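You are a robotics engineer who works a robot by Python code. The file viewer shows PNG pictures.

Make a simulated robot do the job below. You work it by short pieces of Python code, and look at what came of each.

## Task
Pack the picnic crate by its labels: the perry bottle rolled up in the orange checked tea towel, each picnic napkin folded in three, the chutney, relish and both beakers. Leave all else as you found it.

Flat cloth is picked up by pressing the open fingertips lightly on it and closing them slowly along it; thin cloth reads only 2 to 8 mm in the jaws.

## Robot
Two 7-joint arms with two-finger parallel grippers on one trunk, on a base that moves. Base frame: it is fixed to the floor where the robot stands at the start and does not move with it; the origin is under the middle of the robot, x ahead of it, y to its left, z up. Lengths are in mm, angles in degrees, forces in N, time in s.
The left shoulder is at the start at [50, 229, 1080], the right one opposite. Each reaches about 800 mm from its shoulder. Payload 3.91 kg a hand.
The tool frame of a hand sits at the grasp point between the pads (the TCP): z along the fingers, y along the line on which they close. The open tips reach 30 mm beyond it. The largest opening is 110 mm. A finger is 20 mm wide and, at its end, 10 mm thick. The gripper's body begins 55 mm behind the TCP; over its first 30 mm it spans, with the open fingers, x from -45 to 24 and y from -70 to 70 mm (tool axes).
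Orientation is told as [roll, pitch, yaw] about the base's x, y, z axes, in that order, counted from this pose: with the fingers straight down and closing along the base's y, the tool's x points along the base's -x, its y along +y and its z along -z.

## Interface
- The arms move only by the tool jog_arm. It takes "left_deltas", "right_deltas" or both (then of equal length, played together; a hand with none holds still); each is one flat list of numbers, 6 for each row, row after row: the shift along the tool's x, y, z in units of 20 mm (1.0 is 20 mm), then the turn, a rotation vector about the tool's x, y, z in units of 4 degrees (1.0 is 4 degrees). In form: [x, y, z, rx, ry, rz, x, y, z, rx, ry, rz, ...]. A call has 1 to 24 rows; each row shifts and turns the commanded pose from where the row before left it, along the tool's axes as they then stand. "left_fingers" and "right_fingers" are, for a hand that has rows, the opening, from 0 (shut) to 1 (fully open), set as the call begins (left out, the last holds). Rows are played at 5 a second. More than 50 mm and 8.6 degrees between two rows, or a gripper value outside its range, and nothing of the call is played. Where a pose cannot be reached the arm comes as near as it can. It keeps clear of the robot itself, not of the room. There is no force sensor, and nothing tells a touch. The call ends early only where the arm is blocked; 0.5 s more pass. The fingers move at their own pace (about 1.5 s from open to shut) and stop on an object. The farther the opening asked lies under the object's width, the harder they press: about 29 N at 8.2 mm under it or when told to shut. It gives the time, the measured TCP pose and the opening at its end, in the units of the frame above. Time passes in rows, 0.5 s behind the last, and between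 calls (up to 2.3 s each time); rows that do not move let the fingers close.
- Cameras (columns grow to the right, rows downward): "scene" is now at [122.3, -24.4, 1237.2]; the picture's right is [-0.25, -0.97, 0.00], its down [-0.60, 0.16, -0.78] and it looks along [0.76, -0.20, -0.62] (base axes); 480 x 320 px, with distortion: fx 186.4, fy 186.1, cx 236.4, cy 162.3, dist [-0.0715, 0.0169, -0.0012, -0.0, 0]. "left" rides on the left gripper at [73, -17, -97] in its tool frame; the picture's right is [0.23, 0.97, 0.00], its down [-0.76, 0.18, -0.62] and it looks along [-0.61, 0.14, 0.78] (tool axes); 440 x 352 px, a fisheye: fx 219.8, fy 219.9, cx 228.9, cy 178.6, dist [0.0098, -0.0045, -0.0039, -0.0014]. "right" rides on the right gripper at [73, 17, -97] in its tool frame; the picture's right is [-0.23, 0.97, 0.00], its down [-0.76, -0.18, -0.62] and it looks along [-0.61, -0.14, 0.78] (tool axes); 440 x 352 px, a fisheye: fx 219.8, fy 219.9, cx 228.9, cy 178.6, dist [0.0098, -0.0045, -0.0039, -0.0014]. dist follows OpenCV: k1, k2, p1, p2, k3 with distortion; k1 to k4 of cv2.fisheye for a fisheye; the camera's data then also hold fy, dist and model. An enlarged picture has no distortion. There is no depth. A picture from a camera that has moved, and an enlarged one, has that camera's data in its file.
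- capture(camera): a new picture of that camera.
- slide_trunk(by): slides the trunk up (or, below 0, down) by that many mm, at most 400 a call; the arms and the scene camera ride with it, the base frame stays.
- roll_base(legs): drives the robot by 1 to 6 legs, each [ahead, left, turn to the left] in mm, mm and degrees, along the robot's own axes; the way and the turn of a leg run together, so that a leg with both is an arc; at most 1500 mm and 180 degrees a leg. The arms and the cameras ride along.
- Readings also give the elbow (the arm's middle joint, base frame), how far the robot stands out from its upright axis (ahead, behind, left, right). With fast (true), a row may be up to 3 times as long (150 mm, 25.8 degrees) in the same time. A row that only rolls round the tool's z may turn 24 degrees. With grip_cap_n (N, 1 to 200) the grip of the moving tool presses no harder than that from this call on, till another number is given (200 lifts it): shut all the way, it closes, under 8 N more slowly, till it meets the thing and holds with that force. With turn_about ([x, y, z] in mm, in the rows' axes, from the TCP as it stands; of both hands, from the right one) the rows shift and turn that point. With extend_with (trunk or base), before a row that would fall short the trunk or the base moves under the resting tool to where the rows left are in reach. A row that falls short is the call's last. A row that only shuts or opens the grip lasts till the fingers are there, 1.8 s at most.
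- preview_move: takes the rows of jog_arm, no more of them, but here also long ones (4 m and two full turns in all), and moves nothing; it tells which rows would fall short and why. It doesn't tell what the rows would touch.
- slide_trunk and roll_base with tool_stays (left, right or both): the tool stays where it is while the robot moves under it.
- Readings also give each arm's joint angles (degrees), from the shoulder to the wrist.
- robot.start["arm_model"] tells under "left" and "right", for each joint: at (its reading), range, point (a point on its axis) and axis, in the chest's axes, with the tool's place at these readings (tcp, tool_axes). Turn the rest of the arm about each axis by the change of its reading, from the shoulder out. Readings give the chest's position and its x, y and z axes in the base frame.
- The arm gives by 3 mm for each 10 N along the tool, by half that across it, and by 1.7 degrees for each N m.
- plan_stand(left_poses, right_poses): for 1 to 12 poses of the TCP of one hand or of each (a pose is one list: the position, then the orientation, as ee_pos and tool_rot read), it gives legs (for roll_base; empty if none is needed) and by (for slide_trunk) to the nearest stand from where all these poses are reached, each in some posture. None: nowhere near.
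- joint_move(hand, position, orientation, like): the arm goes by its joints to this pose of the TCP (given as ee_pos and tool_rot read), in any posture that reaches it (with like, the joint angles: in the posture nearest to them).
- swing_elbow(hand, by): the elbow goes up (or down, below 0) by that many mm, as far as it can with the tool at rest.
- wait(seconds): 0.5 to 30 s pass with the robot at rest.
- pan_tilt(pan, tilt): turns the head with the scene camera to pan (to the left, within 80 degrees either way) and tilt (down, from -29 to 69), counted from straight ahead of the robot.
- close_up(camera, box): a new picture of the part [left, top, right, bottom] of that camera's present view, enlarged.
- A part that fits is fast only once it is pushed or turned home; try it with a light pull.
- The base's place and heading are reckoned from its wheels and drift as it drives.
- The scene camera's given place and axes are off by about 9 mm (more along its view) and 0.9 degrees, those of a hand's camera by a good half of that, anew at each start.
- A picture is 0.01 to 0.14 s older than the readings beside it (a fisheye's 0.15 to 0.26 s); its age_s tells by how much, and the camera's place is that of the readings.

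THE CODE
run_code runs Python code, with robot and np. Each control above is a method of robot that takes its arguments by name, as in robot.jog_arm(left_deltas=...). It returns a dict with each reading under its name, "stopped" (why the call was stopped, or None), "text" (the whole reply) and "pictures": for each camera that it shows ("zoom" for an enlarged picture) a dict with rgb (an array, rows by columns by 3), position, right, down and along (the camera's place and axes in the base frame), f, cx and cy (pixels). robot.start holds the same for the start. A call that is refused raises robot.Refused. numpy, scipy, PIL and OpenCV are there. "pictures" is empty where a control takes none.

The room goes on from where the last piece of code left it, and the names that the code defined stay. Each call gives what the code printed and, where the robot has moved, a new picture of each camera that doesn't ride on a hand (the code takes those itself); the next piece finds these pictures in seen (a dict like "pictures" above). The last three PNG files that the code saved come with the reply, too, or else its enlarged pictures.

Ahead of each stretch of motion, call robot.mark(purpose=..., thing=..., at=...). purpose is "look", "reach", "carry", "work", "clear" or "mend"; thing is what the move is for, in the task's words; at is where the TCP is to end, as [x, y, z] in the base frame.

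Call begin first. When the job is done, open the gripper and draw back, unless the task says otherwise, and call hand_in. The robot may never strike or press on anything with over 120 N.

Request:
begin()

```text
The code runs in /workdir/runs/start0.
time: 0.0
left_ee_pos: [473.9, 164.9, 1072.7]
left_tool_rot: [0.1, 0.1, 0.0]
left_gripper_width: 110.0
left_joint angles: [102.9, 34.1, -74.7, 88.1, -79.3, 112.6, -122.4]
left_elbow: [310.2, 387.2, 1142.8]
right_ee_pos: [353.8, -219.7, 1075.8]
right_tool_rot: [0.0, -0.1, 0.1]
right_gripper_width: 109.9
right_joint angles: [102.3, 52.8, -67.0, 116.2, -67.1, 115.2, -109.9]
right_elbow: [247.3, -465.4, 1131.6]
trunk travel left (down, up): [-300.0, 203.0]
robot x, y, heading: [1.1, 0.6, 0.1]
stands out: [521.0, 295.0, 456.0, 533.0]
chest position: [-0.8, 0.1, 1080.2]
chest axes: [[1.0, 0.0, 0.0], [0.0, 1.0, 0.0], [0.0, 0.0, 1.0]]
head pan, tilt: [-14.7, 38.3]
at 0 s; pictures: scene
```

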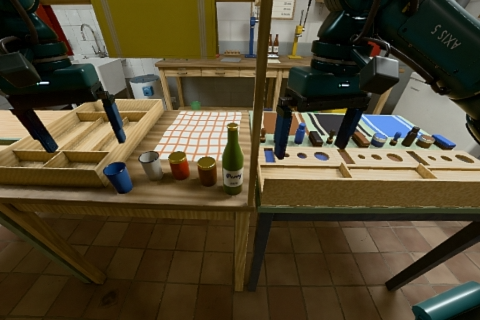

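```python
import numpy as np, cv2
from PIL import Image
print(robot.start.keys())
print(robot.start['arm_model'])
print(robot.start['text'])
def save(p,name,scale=1):
    im=Image.fromarray(p['rgb'] if isinstance(p,dict) else p)
    if scale!=1: im=im.resize((int(im.width*scale),int(im.height*scale)),Image.LANCZOS)
    im.save(name)
r=robot.capture(camera='scene')
print({k:v for k,v in r['pictures']['scene'].items() if k!='rgb'})
save(r['pictures']['scene'],'s.png',3)
r=robot.capture(camera='left'); save(r['pictures']['left'],'l.png',2)
print({k:v for k,v in r['pictures']['left'].items() if k!='rgb'})
r=robot.capture(camera='right'); save(r['pictures']['right'],'r.png',2)
```

```text
dict_keys(['stopped', 'text', 'time', 'left_ee_pos', 'left_tool_rot', 'left_gripper_width', 'left_joint angles', 'left_elbow', 'right_ee_pos', 'right_tool_rot', 'right_gripper_width', 'right_joint angles', 'right_elbow', 'trunk travel left (down, up)', 'robot x, y, heading', 'stands out', 'chest position', 'chest axes', 'head pan, tilt', 'pictures', 'arm_model'])
{'left': {'at': [102.91, 34.14, -74.69, 88.06, -79.27, 112.6, -122.38], 'range': [[-66.0, 170.0], [-23.0, 147.0], [-147.0, 147.0], [2.0, 144.0], [-164.0, 164.0], [-115.0, 115.0], [-172.0, 172.0]], 'point': [[50.0, 164.6, 0.0], [50.0, 229.0, 0.0], [125.0, 281.2, 17.2], [309.5, 387.0, 64.9], [372.9, 324.0, 105.2], [474.0, 165.1, 183.7], [474.0, 165.1, 128.7]], 'axis': [[0.0, -1.0, 0.0], [-0.2234, 0.0, 0.9747], [-0.8068, -0.5612, -0.1849], [0.36, -0.2186, -0.907], [-0.4957, 0.7788, -0.3844], [0.8436, 0.5369, 0.0001], [-0.0001, 0.0001, 1.0]], 'slides': [False, False, False, False, False, False, False], 'tcp': [474.0, 165.1, -6.3], 'tool_axes': [[-1.0, -0.0017, -0.0001], [-0.0017, 1.0, -0.0001], [0.0001, -0.0001, -1.0]]}, 'right': {'at':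 [102.28, 52.78, -67.04, 116.18, -67.08, 115.16, -109.86], 'range': [[-66.0, 170.0], [-23.0, 147.0], [-147.0, 147.0], [2.0, 144.0], [-164.0, 164.0], [-115.0, 115.0], [-172.0, 172.0]], 'point': [[50.0, -164.6, 0.0], [50.0, -229.0, 0.0], [105.0, -303.1, 12.0], [245.9, -464.7, 50.6], [291.6, -392.4, 98.5], [354.4, -218.7, 185.2], [354.4, -218.7, 130.2]], 'axis': [[0.0, -1.0, 0.0], [0.2126, 0.0, -0.9771], [0.5911, -0.7963, 0.1286], [-0.4993, -0.236, 0.8337], [0.3077, 0.8512, 0.4252], [-0.9404, 0.34, 0.0], [0.0, 0.0001, -1.0]], 'slides': [False, False, False, False, False, False, False], 'tcp': [354.4, -218.7, -4.8], 'tool_axes': [[-1.0, 0.0002, 0.0], [0.0002, 1.0, 0.0001], [0.0, 0.0001, -1.0]]}}
time: 0.0
left_ee_pos: [473.9, 164.9, 1072.7]
left_tool_rot: [0.1, 0.1, 0.0]
left_gripper_width: 110.0
left_joint angles: [102.9, 34.1, -74.7, 88.1, -79.3, 112.6, -122.4]
left_elbow: [310.2, 387.2, 1142.8]
right_ee_pos: [353.8, -219.7, 1075.8]
right_tool_rot: [0.0, -0.1, 0.1]
right_gripper_width: 109.9
right_joint angles: [102.3, 52.8, -67.0, 116.2, -67.1, 115.2, -109.9]
right_elbow: [247.3, -465.4, 1131.6]
trunk travel left (down, up): [-300.0, 203.0]
robot x, y, heading: [1.1, 0.6, 0.1]
stands out: [521.0, 295.0, 456.0, 533.0]
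chest position: [-0.8, 0.1, 1080.2]
chest axes: [[1.0, 0.0, 0.0], [0.0, 1.0, 0.0], [0.0, 0.0, 1.0]]
head pan, tilt: [-14.7, 38.3]
{'position': array([ 122.3,  -24.4, 1237.2]), 'right': array([-0.2535, -0.9673,  0.    ]), 'down': array([-0.5996,  0.1571, -0.7847]), 'along': array([ 0.7591, -0.1989, -0.6199]), 'f': 186.4, 'cx': 236.4, 'cy': 162.3, 'fy': 186.1, 'dist': array([-0.0715,  0.0169, -0.0012, -0.    ,  0.    ]), 'model': 'radial', 'age_s': 0.019}
{'position': array([ 400.8,  148.3, 1171.4]), 'right': array([-2.295e-01,  9.734e-01,  5.000e-04]), 'down': array([0.7604, 0.1791, 0.6242]), 'along': array([ 0.6075,  0.1435, -0.7813]), 'f': 219.8, 'cx': 228.9, 'cy': 178.6, 'fy': 219.9, 'dist': array([ 0.0098, -0.0045, -0.0039, -0.0014]), 'model': 'fisheye', 'age_s': 0.25}
at 0 s; pictures: s.png, l.png, r.png
```

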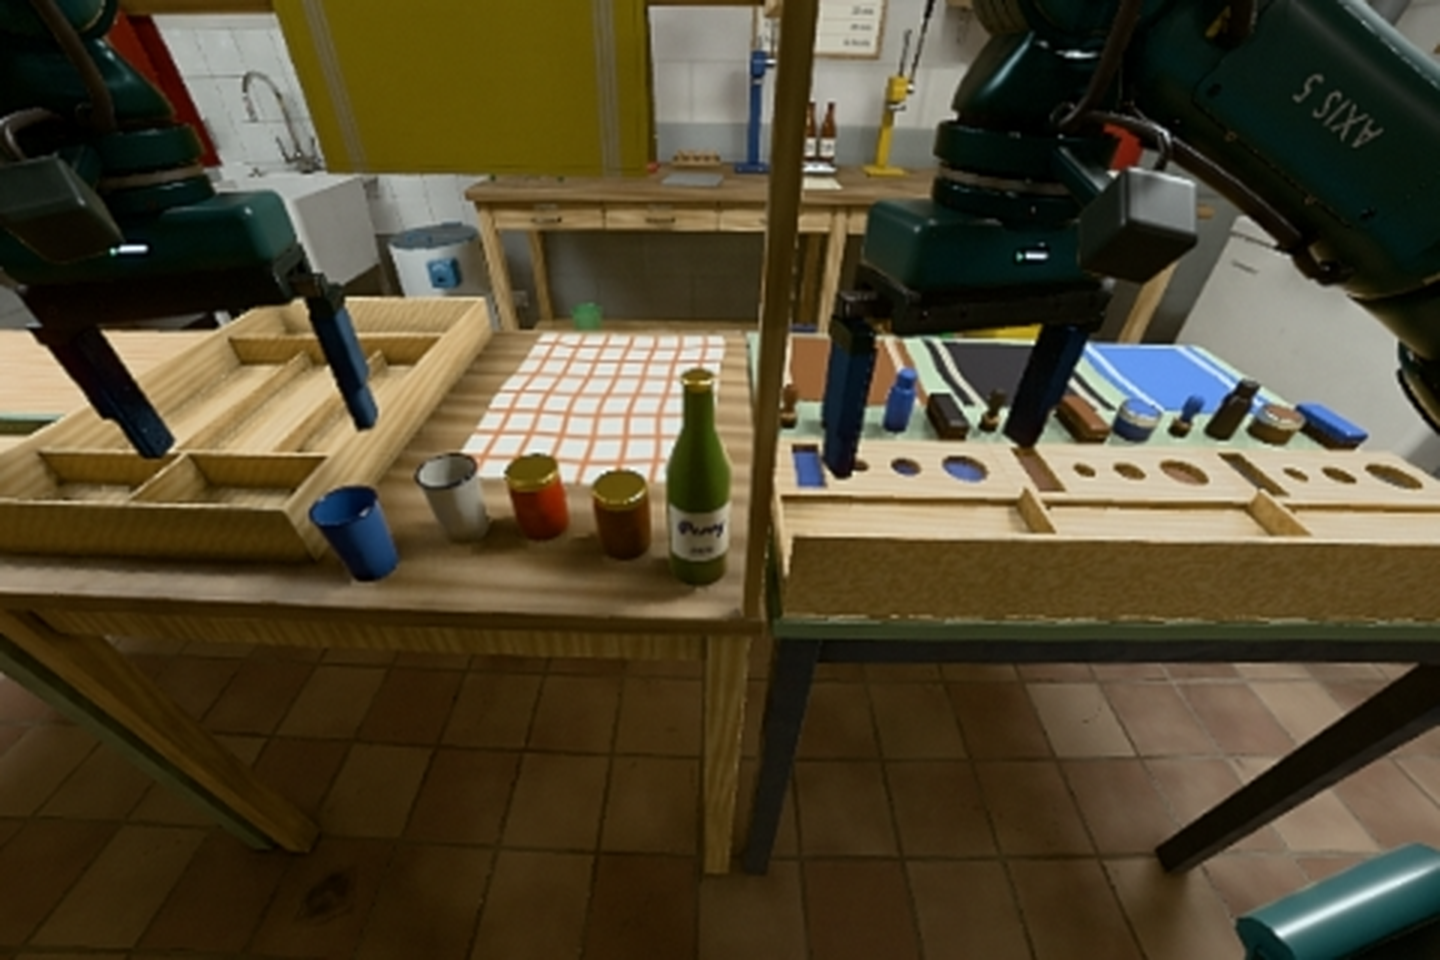

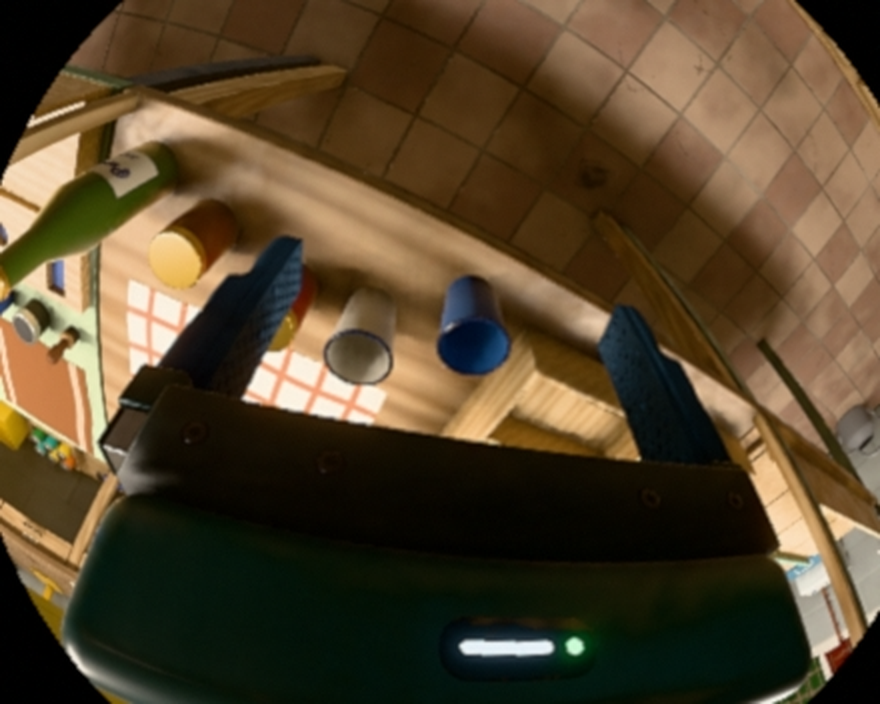

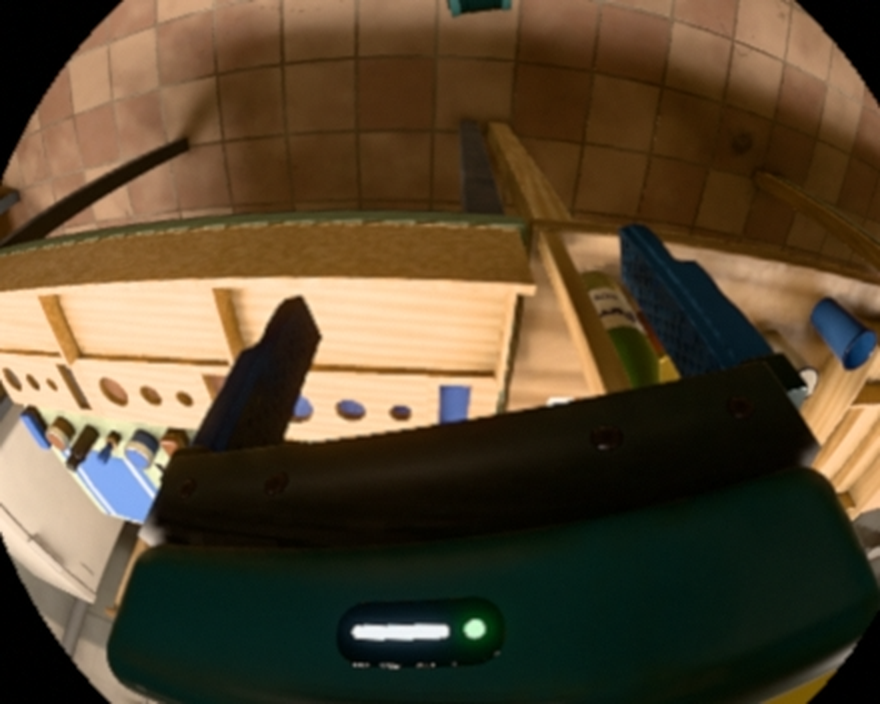

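```python
robot.mark(purpose='look',thing='picnic crate and napkins',at=[473.9,164.9,1072.7])
r=robot.pan_tilt(pan=25,tilt=25)
print(r['text'])
p=robot.capture(camera='scene')['pictures']['scene']; save(p,'s.png',3); P1=p
```

```text
time: 1.5
left_ee_pos: [473.9, 164.9, 1072.7]
left_tool_rot: [0.1, 0.1, 0.0]
left_gripper_width: 110.0
left_joint angles: [102.9, 34.1, -74.7, 88.1, -79.3, 112.6, -122.4]
left_elbow: [310.2, 387.2, 1142.8]
right_ee_pos: [353.8, -219.7, 1075.8]
right_tool_rot: [0.0, -0.1, 0.1]
right_gripper_width: 109.9
right_joint angles: [102.3, 52.8, -67.0, 116.2, -67.1, 115.2, -109.9]
right_elbow: [247.3, -465.4, 1131.6]
trunk travel left (down, up): [-300.0, 203.0]
robot x, y, heading: [1.1, 0.6, 0.1]
stands out: [521.0, 295.0, 456.0, 533.0]
chest position: [-0.8, 0.1, 1080.2]
chest axes: [[1.0, 0.0, 0.0], [0.0, 1.0, 0.0], [0.0, 0.0, 1.0]]
head pan, tilt: [25.0, 25.0]
at 1 s; pictures: scene, s.png
```

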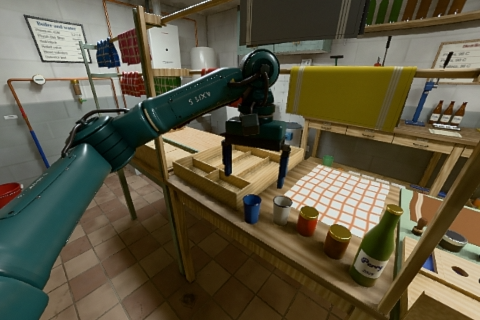

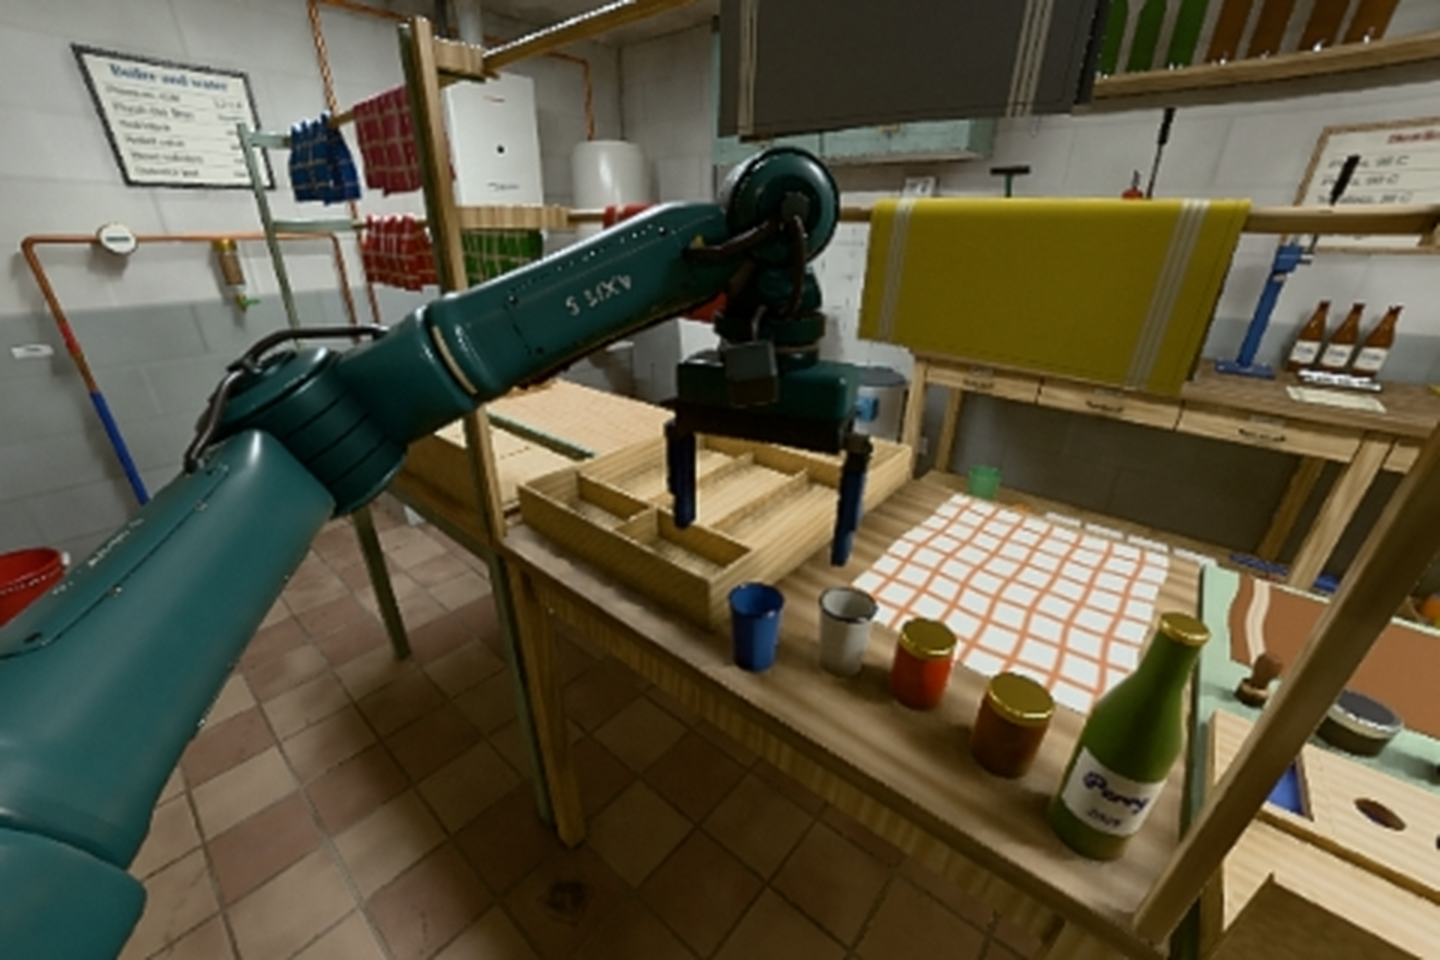

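```python
r=robot.close_up(camera='scene',box=[160,130,320,230]); z=r['pictures']['zoom']; print(z['rgb'].shape,{k:v for k,v in z.items() if k!='rgb'}); save(z,'z1.png')
r=robot.close_up(camera='scene',box=[120,0,440,140]); z=r['pictures']['zoom']; print(z['rgb'].shape); save(z,'z2.png')
r=robot.close_up(camera='scene',box=[230,150,430,300]); z=r['pictures']['zoom']; print(z['rgb'].shape); save(z,'z3.png')
```

```text
(320, 480, 3) {'position': array([ 123.3,   43.8, 1260.5]), 'right': array([ 0.4225, -0.9064,  0.    ]), 'down': array([-0.3831, -0.1785, -0.9063]), 'along': array([ 0.8215,  0.3829, -0.4226]), 'f': 546.4, 'cx': 228.8, 'cy': 106.1, 'age_s': 0.041}
(320, 480, 3)
(320, 480, 3)
at 1 s; pictures: z1.png, z2.png, z3.png
```

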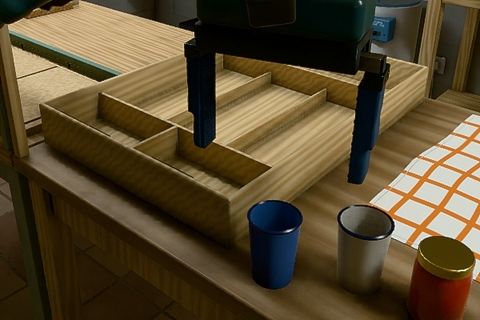

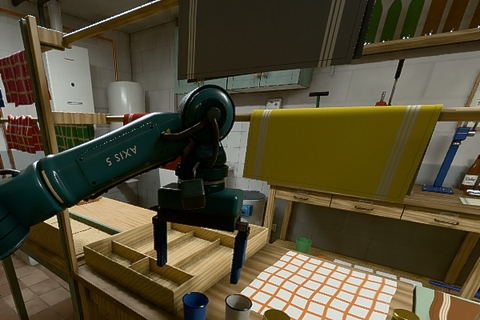

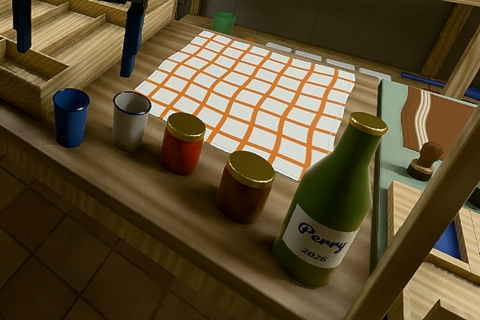

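```python
def zoom(cam,box,name=None,scale=2):
    r=robot.close_up(camera=cam,box=box); z=r['pictures']['zoom']
    if name: save(z,name,scale)
    return z
zoom('scene',[165,150,255,210],'z1.png')
zoom('scene',[230,135,320,195],'z2.png')
zoom('left',[200,140,400,290],'z3.png')
```

```text
at 1 s; pictures: z1.png, z2.png, z3.png
```

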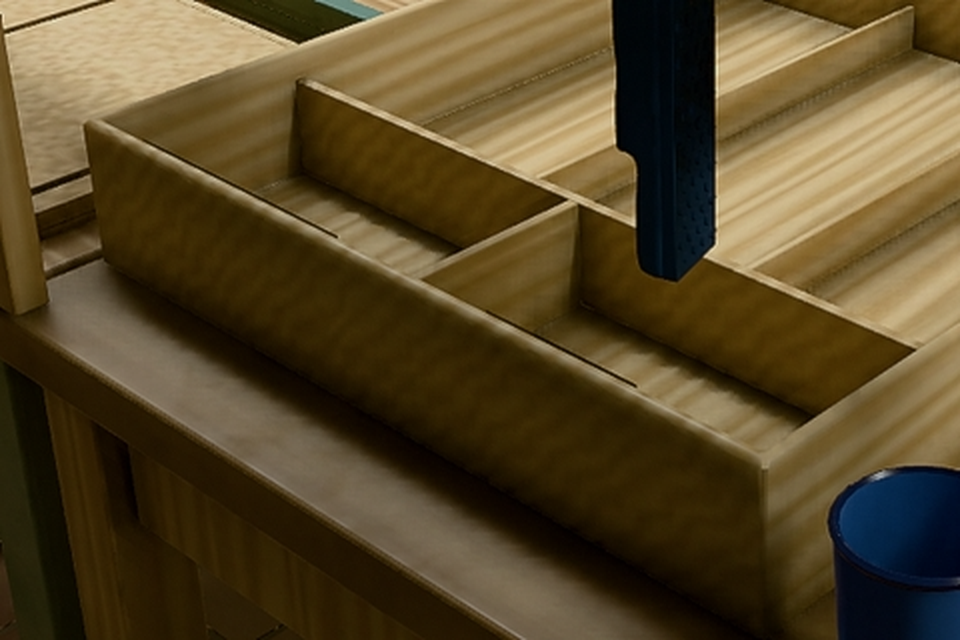

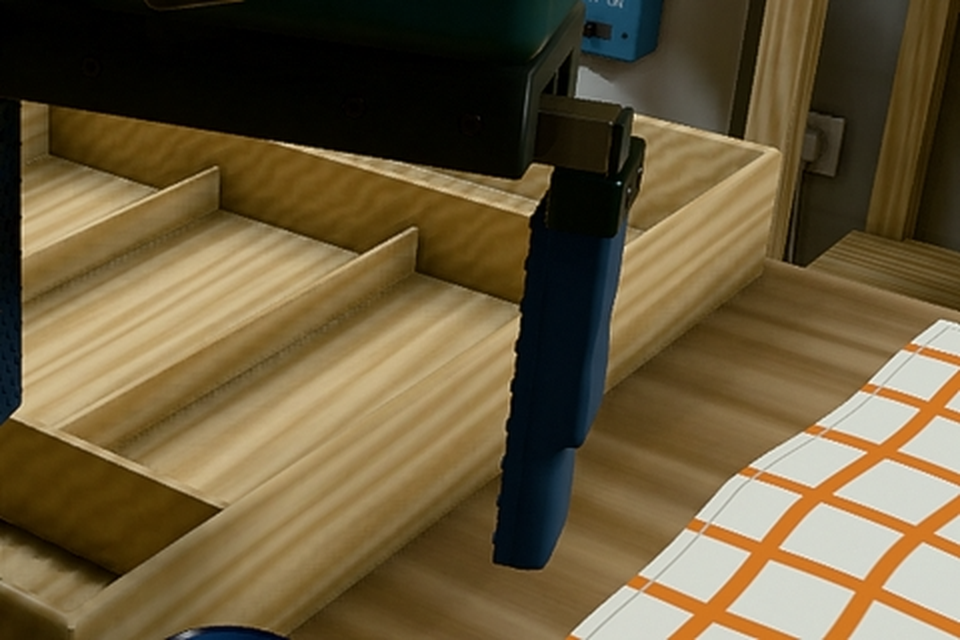

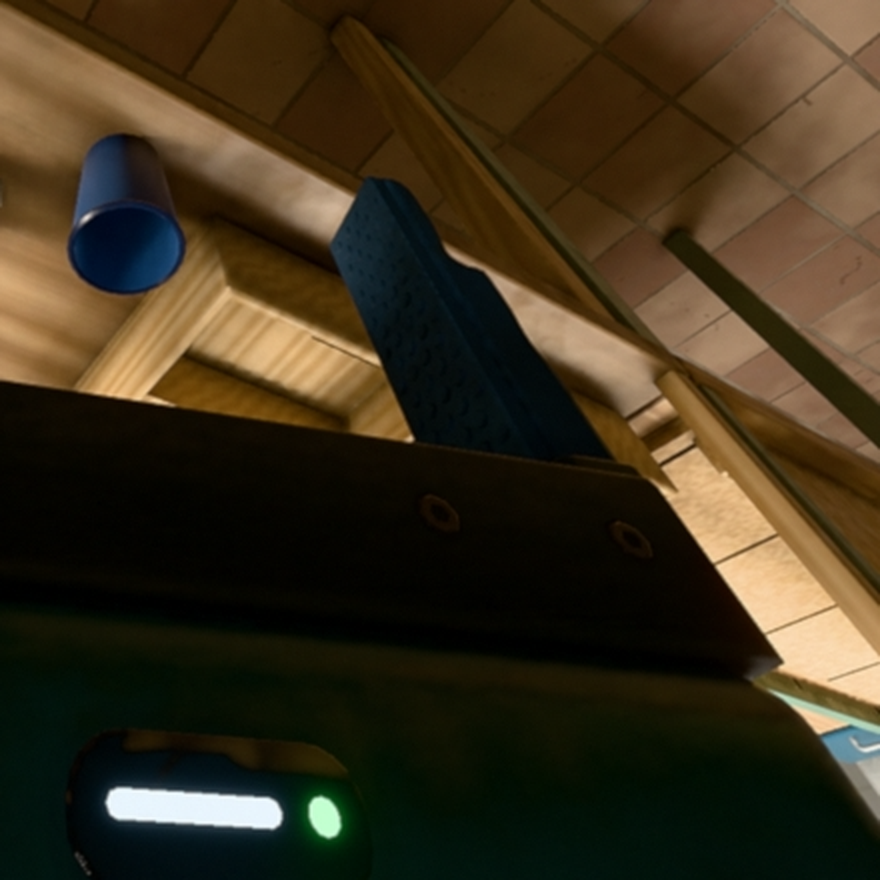

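```python
def ray(p,u,v):
    fx=p['f']; fy=p.get('fy',fx)
    if p.get('model')=='radial':
        K=np.array([[fx,0,p['cx']],[0,fy,p['cy']],[0,0,1]])
        pt=cv2.undistortPointsIter(np.array([[[u,v]]],float),K,np.array(p['dist']),None,None,(cv2.TERM_CRITERIA_COUNT|cv2.TERM_CRITERIA_EPS,100,1e-9))[0,0]
        d=np.array([pt[0],pt[1],1.])
    elif p.get('model')=='fisheye':
        x=(u-p['cx'])/fx;y=(v-p['cy'])/fy; td=np.hypot(x,y); k=p['dist']; t=td
        for i in range(30):
            f=t*(1+k[0]*t**2+k[1]*t**4+k[2]*t**6+k[3]*t**8)-td
            df=1+3*k[0]*t**2+5*k[1]*t**4+7*k[2]*t**6+9*k[3]*t**8
            t-=f/df
        d=np.array([np.sin(t)*x/max(td,1e-9),np.sin(t)*y/max(td,1e-9),np.cos(t)])
    else:
        d=np.array([(u-p['cx'])/fx,(v-p['cy'])/fy,1.])
    w=d[0]*np.array(p['right'])+d[1]*np.array(p['down'])+d[2]*np.array(p['along'])
    return np.array(p['position'],float),w/np.linalg.norm(w)
def onz(p,u,v,z,s=1):
    u=(u+0.5)/s-0.5; v=(v+0.5)/s-0.5
    o,d=ray(p,u,v); return o+d*(z-o[2])/d[2]
def proj(p,X):
    X=np.atleast_2d(np.array(X,float))-np.array(p['position'])
    c=np.stack([X@np.array(p['right']),X@np.array(p['down']),X@np.array(p['along'])],1)
    fx=p['f']; fy=p.get('fy',fx)
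    if p.get('model')=='fisheye':
        r=np.hypot(c[:,0],c[:,1]); t=np.arctan2(r,c[:,2]); k=p['dist']
        td=t*(1+k[0]*t**2+k[1]*t**4+k[2]*t**6+k[3]*t**8)
        x=td*c[:,0]/np.maximum(r,1e-9); y=td*c[:,1]/np.maximum(r,1e-9)
    else:
        x=c[:,0]/c[:,2]; y=c[:,1]/c[:,2]
        if p.get('model')=='radial':
            k1,k2,p1,p2,k3=p['dist']; r2=x*x+y*y; g=1+k1*r2+k2*r2*r2+k3*r2**3
            x,y=x*g+2*p1*x*y+p2*(r2+2*x*x), y*g+p1*(r2+2*y*y)+2*p2*x*y
    return np.stack([fx*x+p['cx'],fy*y+p['cy']],1)
def tri(obs):
    A=np.zeros((3,3));b=np.zeros(3);R=[]
    for ob in obs:
        p,u,v=ob[:3]; s=ob[3] if len(ob)>3 else 1
        o,d=ray(p,(u+0.5)/s-0.5,(v+0.5)/s-0.5); M=np.eye(3)-np.outer(d,d); A+=M;b+=M@o;R.append((o,M))
    X=np.linalg.solve(A,b); return X,[round(float(np.linalg.norm(M@(X-o))),1) for o,M in R]
np.set_printoptions(precision=1,suppress=True,linewidth=160)
P0=robot.start['pictures']['scene']
PL0=robot.capture(camera='left')['pictures']['left']; PR0=robot.capture(camera='right')['pictures']['right']
# table leg foot, table corner
print('leg foot R',onz(P0,718,872,0,3),'leg foot L',onz(P0,300,850,0,3), onz(P1,570,843,0,3))
print('blue beaker rim',tri([(P0,343,505,3),(P1,755,598,3),(PL0,473,346,2)]))
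print('crate corner top',tri([(P0,290,513,3),(P1,712,578,3),(PL0,537,371,2)]))
print('post foot R',tri([(P0,752,617,3),(P1,1145,935,3),(PL0,135,100,2),(PR0,543,228,2)]))
print('bottle cap',tri([(P0,698,374,3),(P1,1184,626,3)]))
robot.mark(purpose='look',thing='way round the table',at=[473.9,164.9,1072.7])
r=robot.pan_tilt(pan=70,tilt=25); P2=robot.capture(camera='scene')['pictures']['scene']; save(P2,'s1.png',3)
r=robot.pan_tilt(pan=-60,tilt=25); P3=robot.capture(camera='scene')['pictures']['scene']; save(P3,'s2.png',3)
```

```text
leg foot R [ 466.7 -130.3    0. ] leg foot L [699.9 682.5   0. ] [691.7 662.6   0. ]
blue beaker rim (array([591.1, 208.5, 904.1]), [4.1, 3.9, 4.4])
crate corner top (array([615.8, 271. , 890.7]), [3.8, 1.1, 3.6])
post foot R (array([ 455.4, -158.8,  787.1]), [4.3, 5.1, 5.5, 7.8])
bottle cap (array([ 471.4, -106.3, 1054. ]), [2.4, 2.4])
at 5 s; pictures: scene, s1.png, s2.png
```

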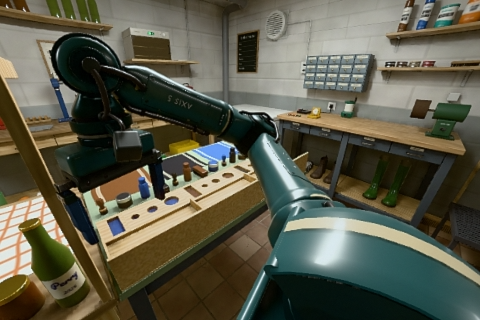

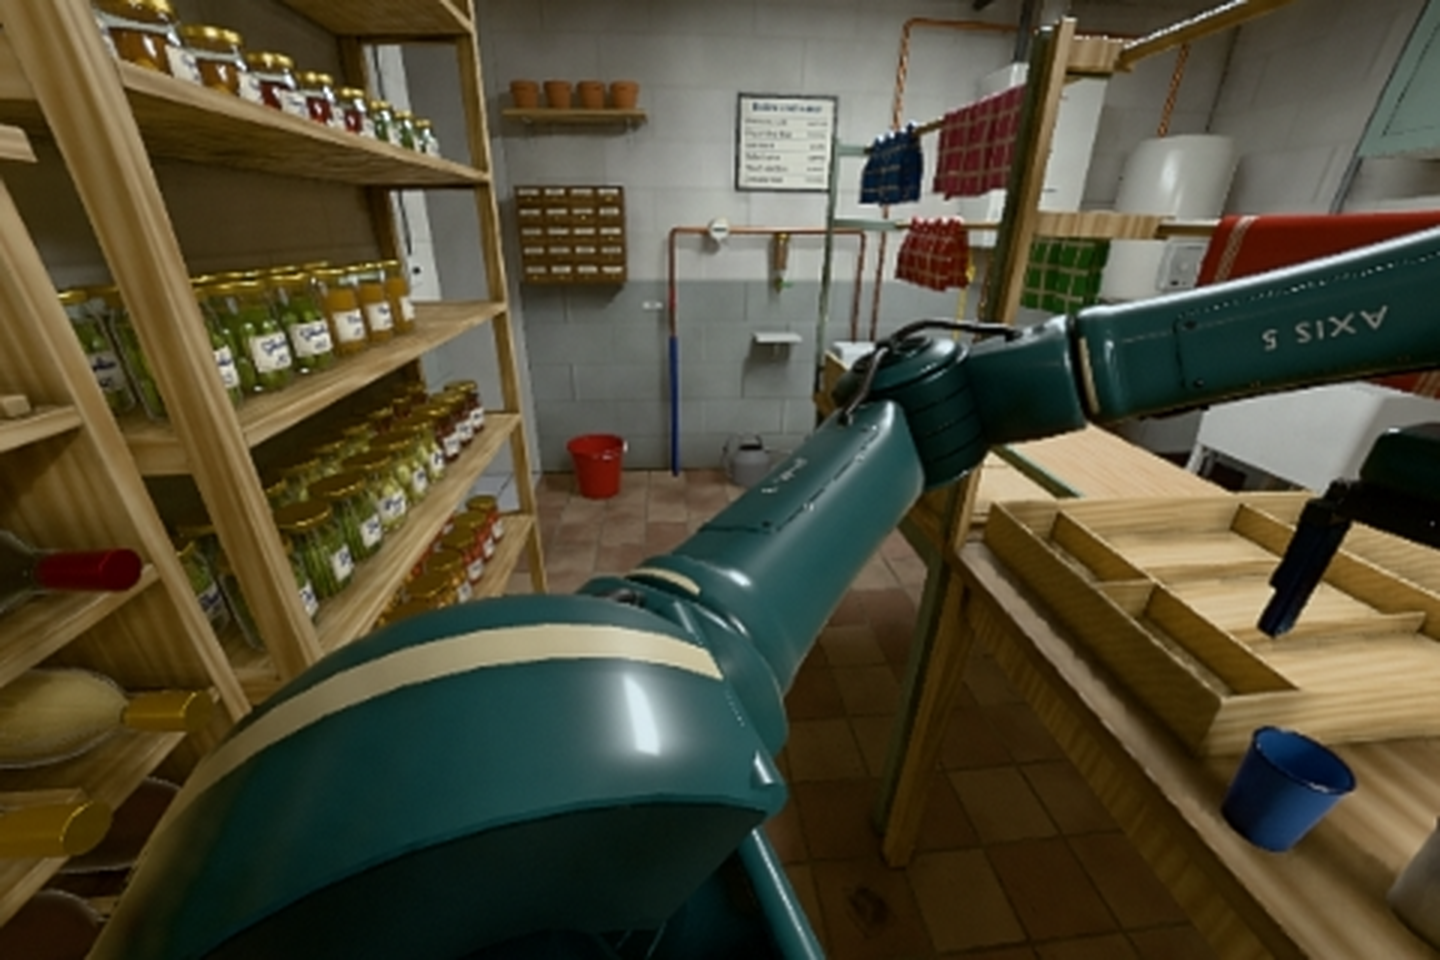

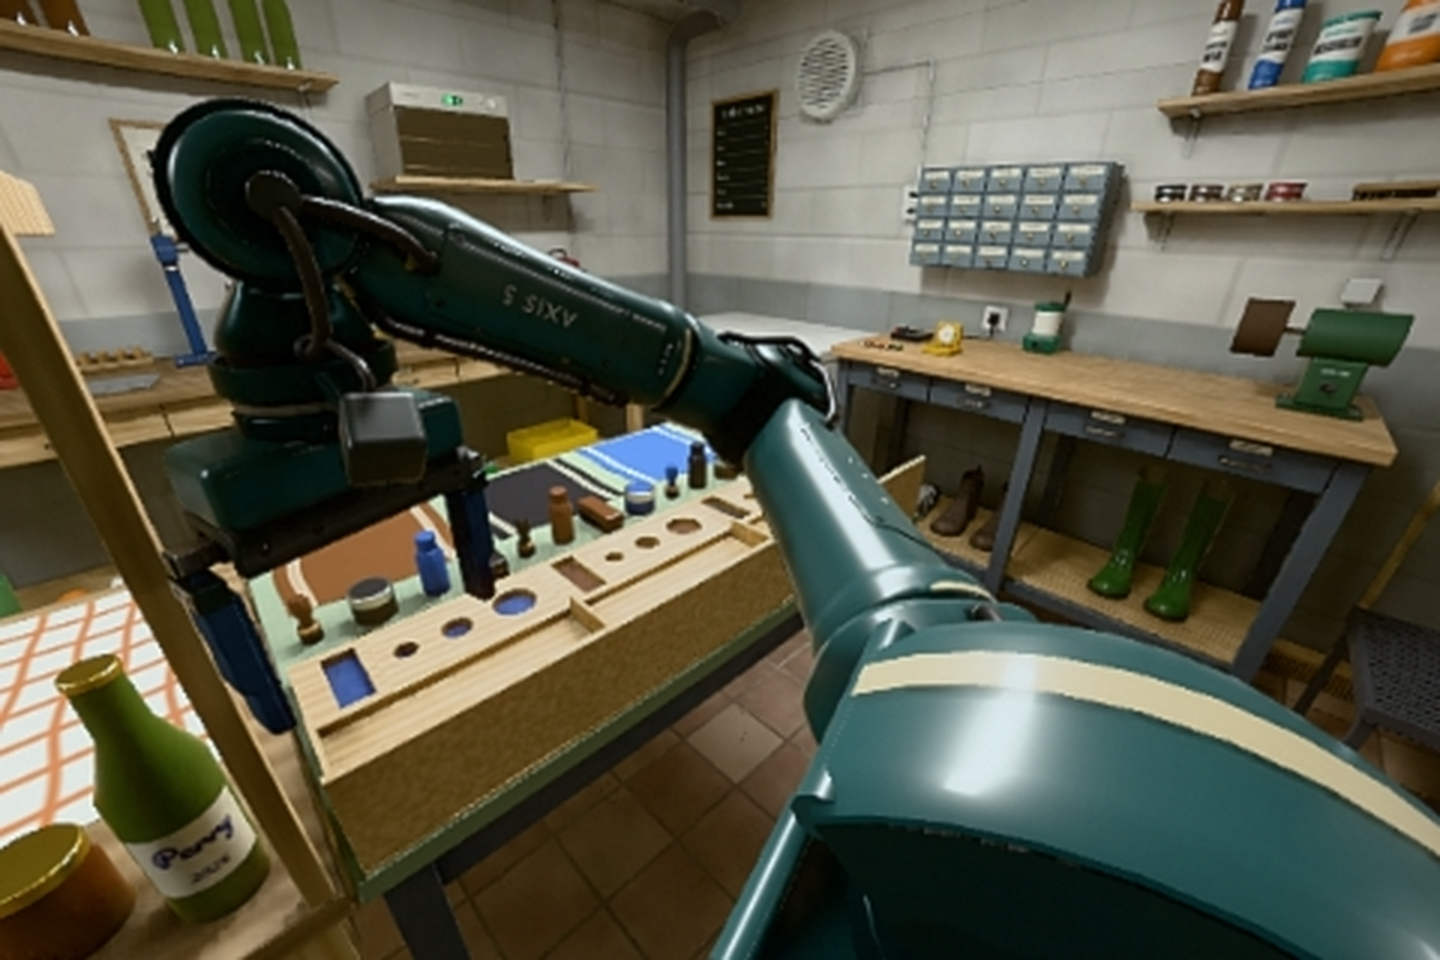

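```python
a=np.radians(-15.5); U=np.array([np.cos(a),np.sin(a),0]); V=np.array([-np.sin(a),np.cos(a),0])
def T(X): X=np.array(X); return np.array([X@U,X@V,X[2]])
pts={'R leg':onz(P0,718,872,0,3),'L leg':onz(P1,570,843,0,3),'shoe tbl leg1':onz(P0,757,872,0,3),'shoe tbl leg2':onz(P0,1170,870,0,3),
'left tbl far leg':onz(P1,402,658,0,3),'left tbl near leg':onz(P1,548,822,0,3),'left wall base1':onz(P2,545,473,0,3),'left wall base2':onz(P2,715,472,0,3),'bucket':onz(P2,598,497,0,3),'can':onz(P2,745,487,0,3),
'shelf leg':onz(P2,541,594,0,3),'bench R leg (approx)':onz(P3,1245,690,0,3),
'bench R top near':onz(P3,1395,458,900,3),'bench R top far':onz(P3,833,345,900,3),
'shoe tbl far corner':onz(P0,1197,345,800,3),'shoe tbl far corner P3':onz(P3,675,422,800,3),'our tbl far R corner':onz(P0,745,333,800,3),
'back bench top L':onz(P0,467,194,900,3),'back bench top L P1':onz(P1,915,355,900,3)}
for k,v in pts.items(): print(k,v,T(v))
print(tri([(P0,467,194,3),(P1,915,355,3)]))
zoom('scene',[250,90,480,243],'z1.png')
```

```text
R leg [ 466.7 -130.3    0. ] [484.5  -0.8   0. ]
L leg [691.7 662.6   0. ] [489.5 823.3   0. ]
shoe tbl leg1 [ 447.2 -203.5    0. ] [485.3 -76.6   0. ]
shoe tbl leg2 [ 220.7 -991.7    0. ] [ 477.7 -896.7    0. ]
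left tbl far leg [ 946.4 1542.5    0. ] [ 499.8 1739.3    0. ]
left tbl near leg [710.6 741.2   0. ] [486.6 904.2   0. ]
left wall base1 [ 176.3 3146.7    0. ] [-671.1 3079.4    0. ]
left wall base2 [1090.1 2828.1    0. ] [ 294.6 3016.5    0. ]
bucket [ 408.2 2730.1    0. ] [-336.2 2739.9    0. ]
can [1170.  2583.3    0. ] [ 437.1 2802.     0. ]
shelf leg [  56. 1956.    0.] [-468.7 1899.9    0. ]
bench R leg (approx) [ -754.8 -1966.4     0. ] [ -201.9 -2096.6     0. ]
bench R top near [ -578.3 -1507.7   900. ] [ -154.3 -1607.4   900. ]
bench R top far [  680.6 -1976.1   900. ] [ 1184.  -1722.4   900. ]
shoe tbl far corner [  856.9 -1229.3   800. ] [1154.2 -955.6  800. ]
shoe tbl far corner P3 [  856.4 -1252.6   800. ] [1160.  -978.2  800. ]
our tbl far R corner [1114.5 -354.8  800. ] [1168.8  -44.1  800. ]
back bench top L [2198.3  234.9  900. ] [2055.6  813.8  900. ]
back bench top L P1 [2012.4  202.   900. ] [1885.2  732.4  900. ]
(array([1511.1,  154.6, 1003.7]), [9.5, 9.5])
at 5 s; pictures: z1.png
```

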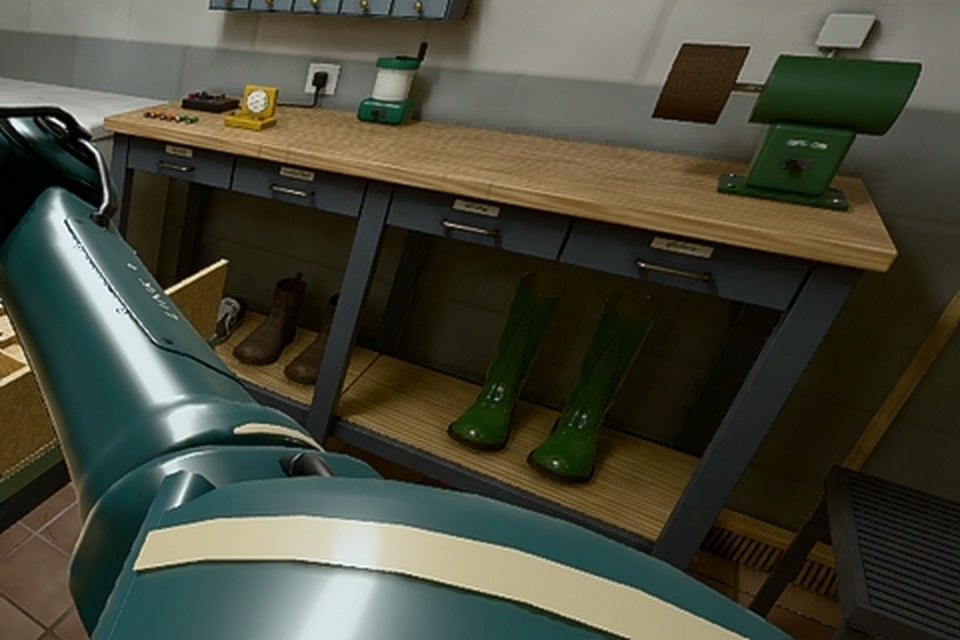

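```python
for z in (750,800,850,900):
    print(z,T(onz(P3,1395,458,z,3)),T(onz(P3,833,345,z,3)), T(onz(P3,1440,640,z/2,3)))
print('post foot',T([455.4,-158.8,787.1]))
print('base part',tri([(P0,1430,850,3),(PR0,452,12,2)]),tri([(P0,1245,925,3),(PR0,510,8,2)]))
save(PR0,'r.png',3); save(PL0,'l.png',3)
zoom('scene',[380,140,480,280],'z1.png')
```

```text
750 [ -261.  -2249.2   750. ] [ 1634.1 -2412.    750. ] [ -454.8 -2052.2   375. ]
800 [ -225.5 -2035.3   800. ] [ 1484.1 -2182.1   800. ] [ -439.1 -1996.1   400. ]
850 [ -189.9 -1821.4   850. ] [ 1334.  -1952.3   850. ] [ -423.4 -1940.    425. ]
900 [ -154.3 -1607.4   900. ] [ 1184.  -1722.4   900. ] [ -407.6 -1883.9   450. ]
post foot [481.3 -31.3 787.1]
base part (array([ 194.7, -205.3, 1076.4]), [75.2, 75.2]) (array([ 193.3, -187.2, 1026.8]), [73.5, 73.5])
at 5 s; pictures: r.png, l.png, z1.png
```

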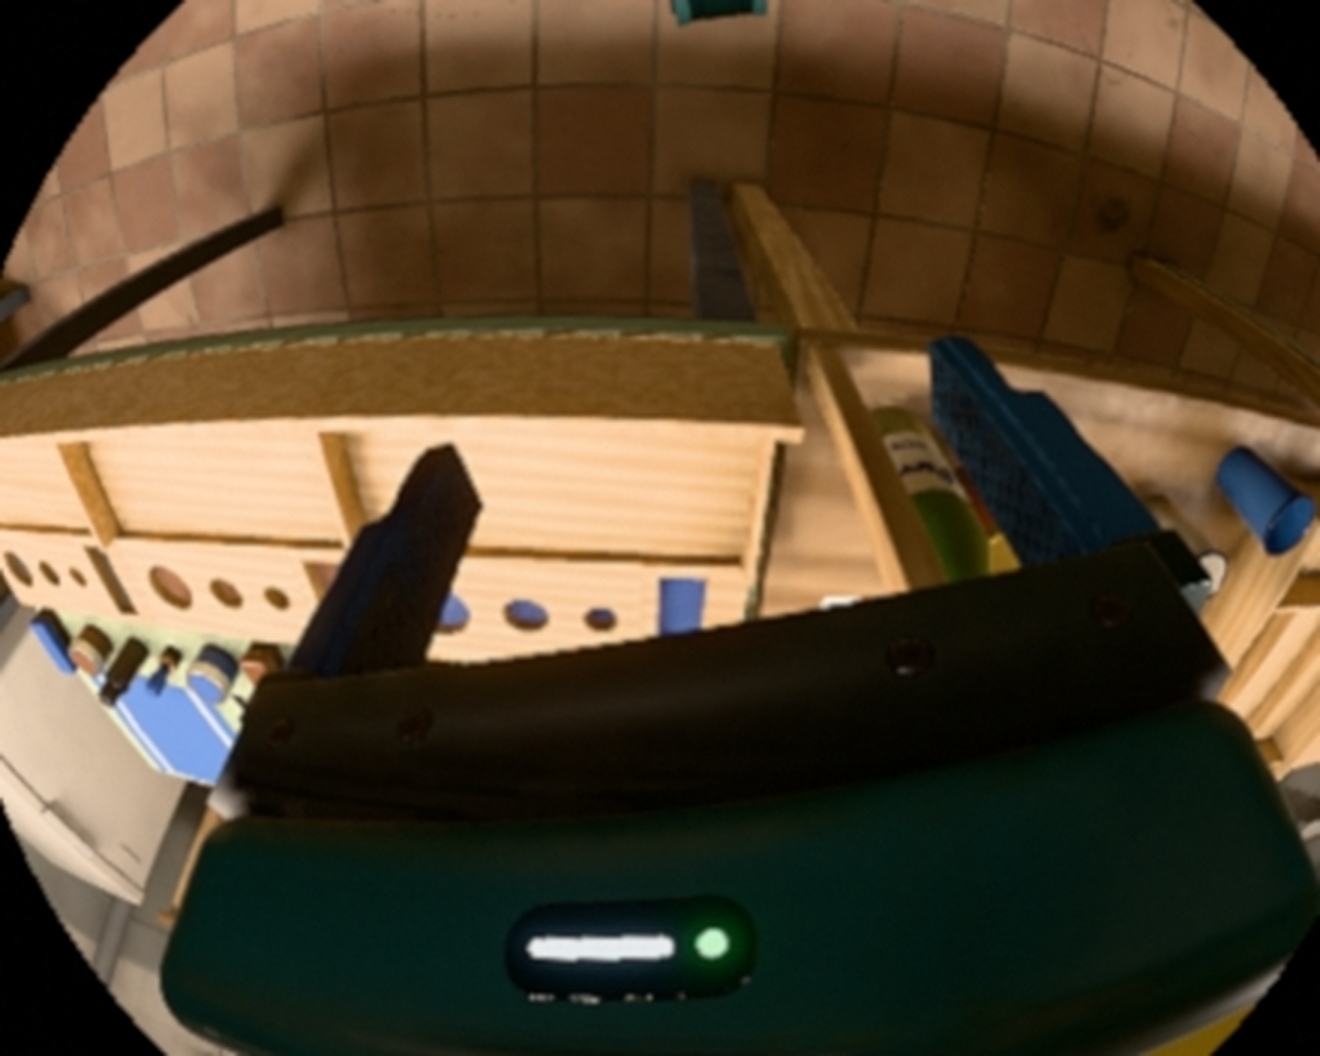

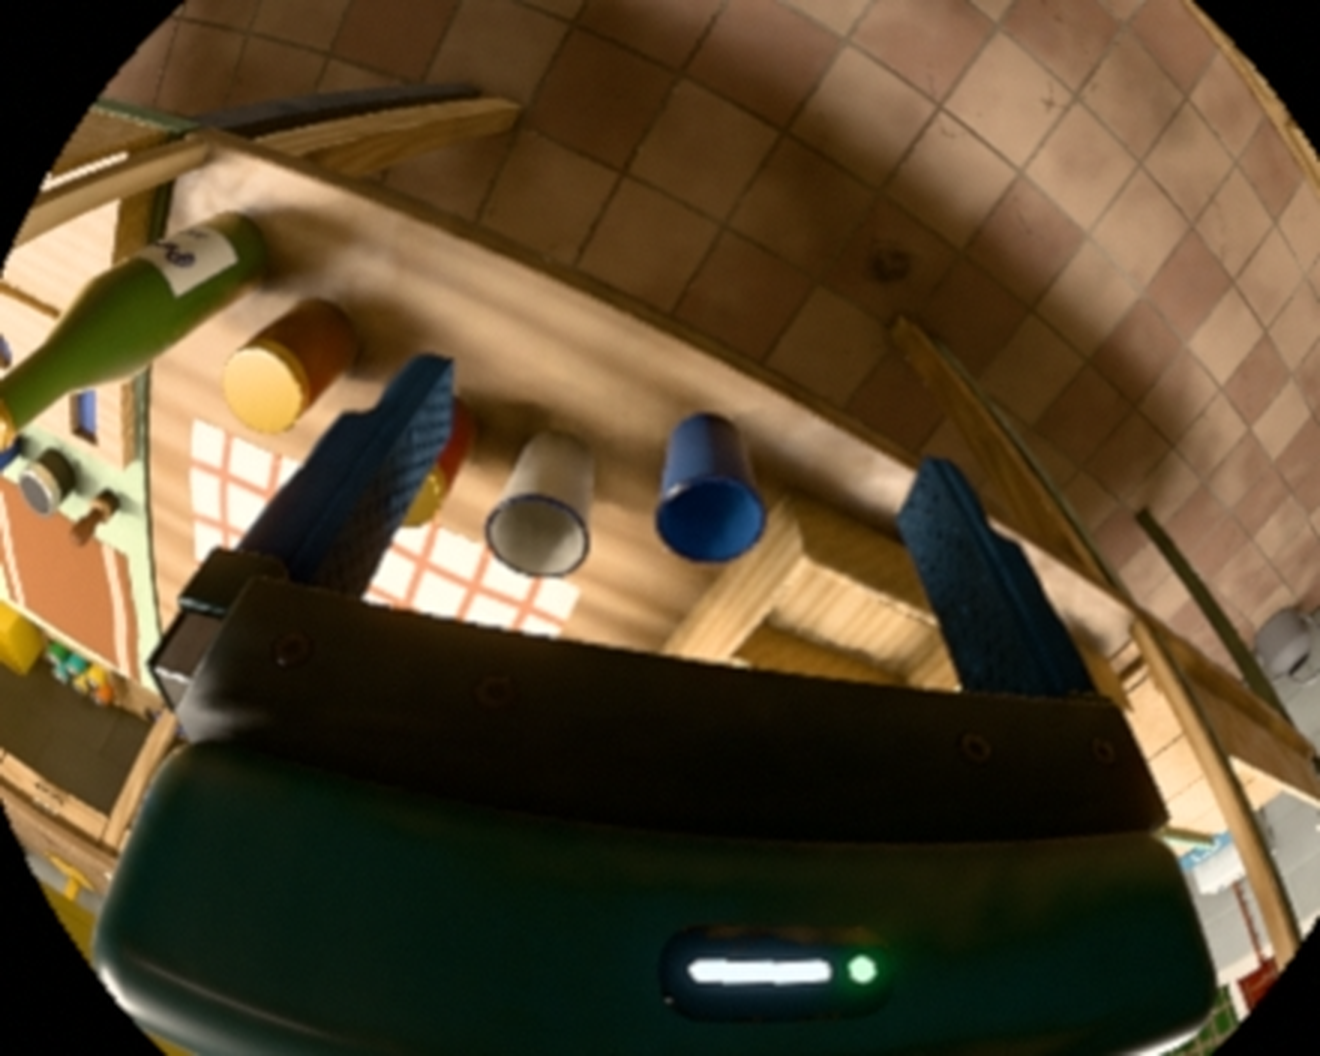

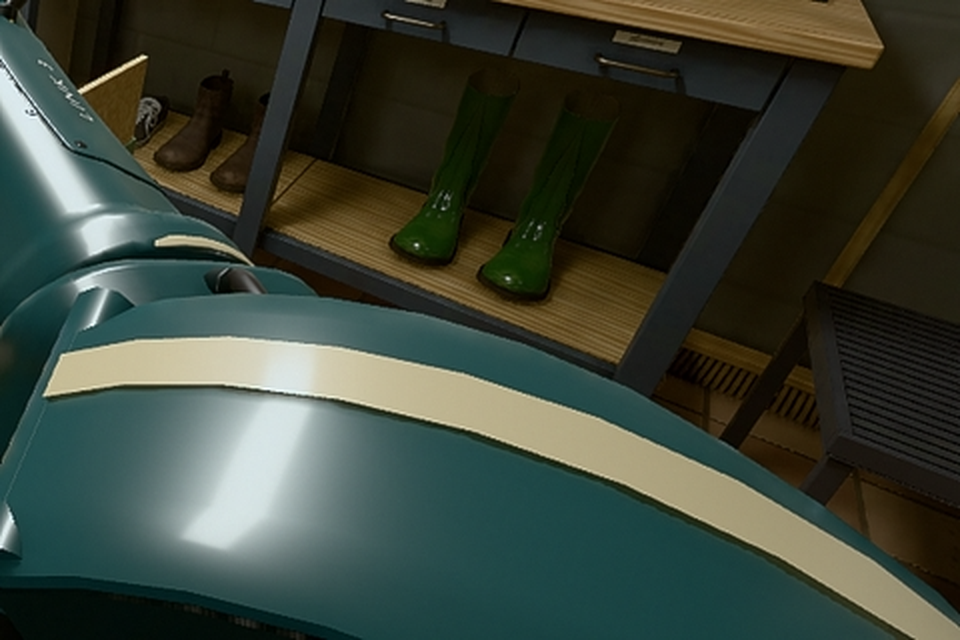

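```python
print(T(onz(PR0,26,297,0,3)), T(onz(PR0,280,215,0,3)),T(onz(PR0,702,182,0,3)),T(onz(PR0,748,185,0,3)))
print(T(onz(PL0,1143,512,0,3)),T(onz(PL0,1280,645,0,3)),T(onz(PL0,1230,30,0,3)),T(onz(PL0,1315,160,0,3)))
for px in [(992,595),(1033,405)]:
    o,d=ray(P3,px[0]/3,px[1]/3); print(T(o),T(d)*1000)
for z in (100,150,200,250): print(z,T(onz(PR0,680,20,z,3)),onz(PR0,680,20,z,3),onz(PR0,765,10,z,3),onz(P0,1430,850,z,3),onz(P0,1245,925,z,3))
zoom('right',[0,60,80,140],'z1.png',1)
```

```text
[  533.3 -1836.9     0. ] [ 497.7 -900.7    0. ] [484.8 -87.8   0. ] [485.4  -8.8   0. ]
[ 520.7 1706.     0. ] [ 521.9 3011.9    0. ] [-487.4 1027.1    0. ] [-482.7 1425.3    0. ]
[ 102.2  -65.  1260.5] [ 195.5 -827.  -527.1]
[ 102.2  -65.  1260.5] [ 234.  -940.9 -244.8]
100 [ 209.3 -135.   100. ] [ 165.6 -186.   100. ] [174.5 -59.7 100. ] [  106.3 -1415.8   100. ] [ 111.1 -967.1  100. ]
150 [ 214.6 -134.3  150. ] [ 170.9 -186.7  150. ] [179.5 -66.2 150. ] [  107.  -1354.6   150. ] [ 111.6 -925.7  150. ]
200 [ 220.  -133.5  200. ] [ 176.3 -187.4  200. ] [184.4 -72.8 200. ] [  107.7 -1293.4   200. ] [ 112.1 -884.2  200. ]
250 [ 225.3 -132.7  250. ] [ 181.7 -188.1  250. ] [189.4 -79.4 250. ] [  108.4 -1232.2   250. ] [ 112.6 -842.8  250. ]
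at 5 s; pictures: z1.png
```

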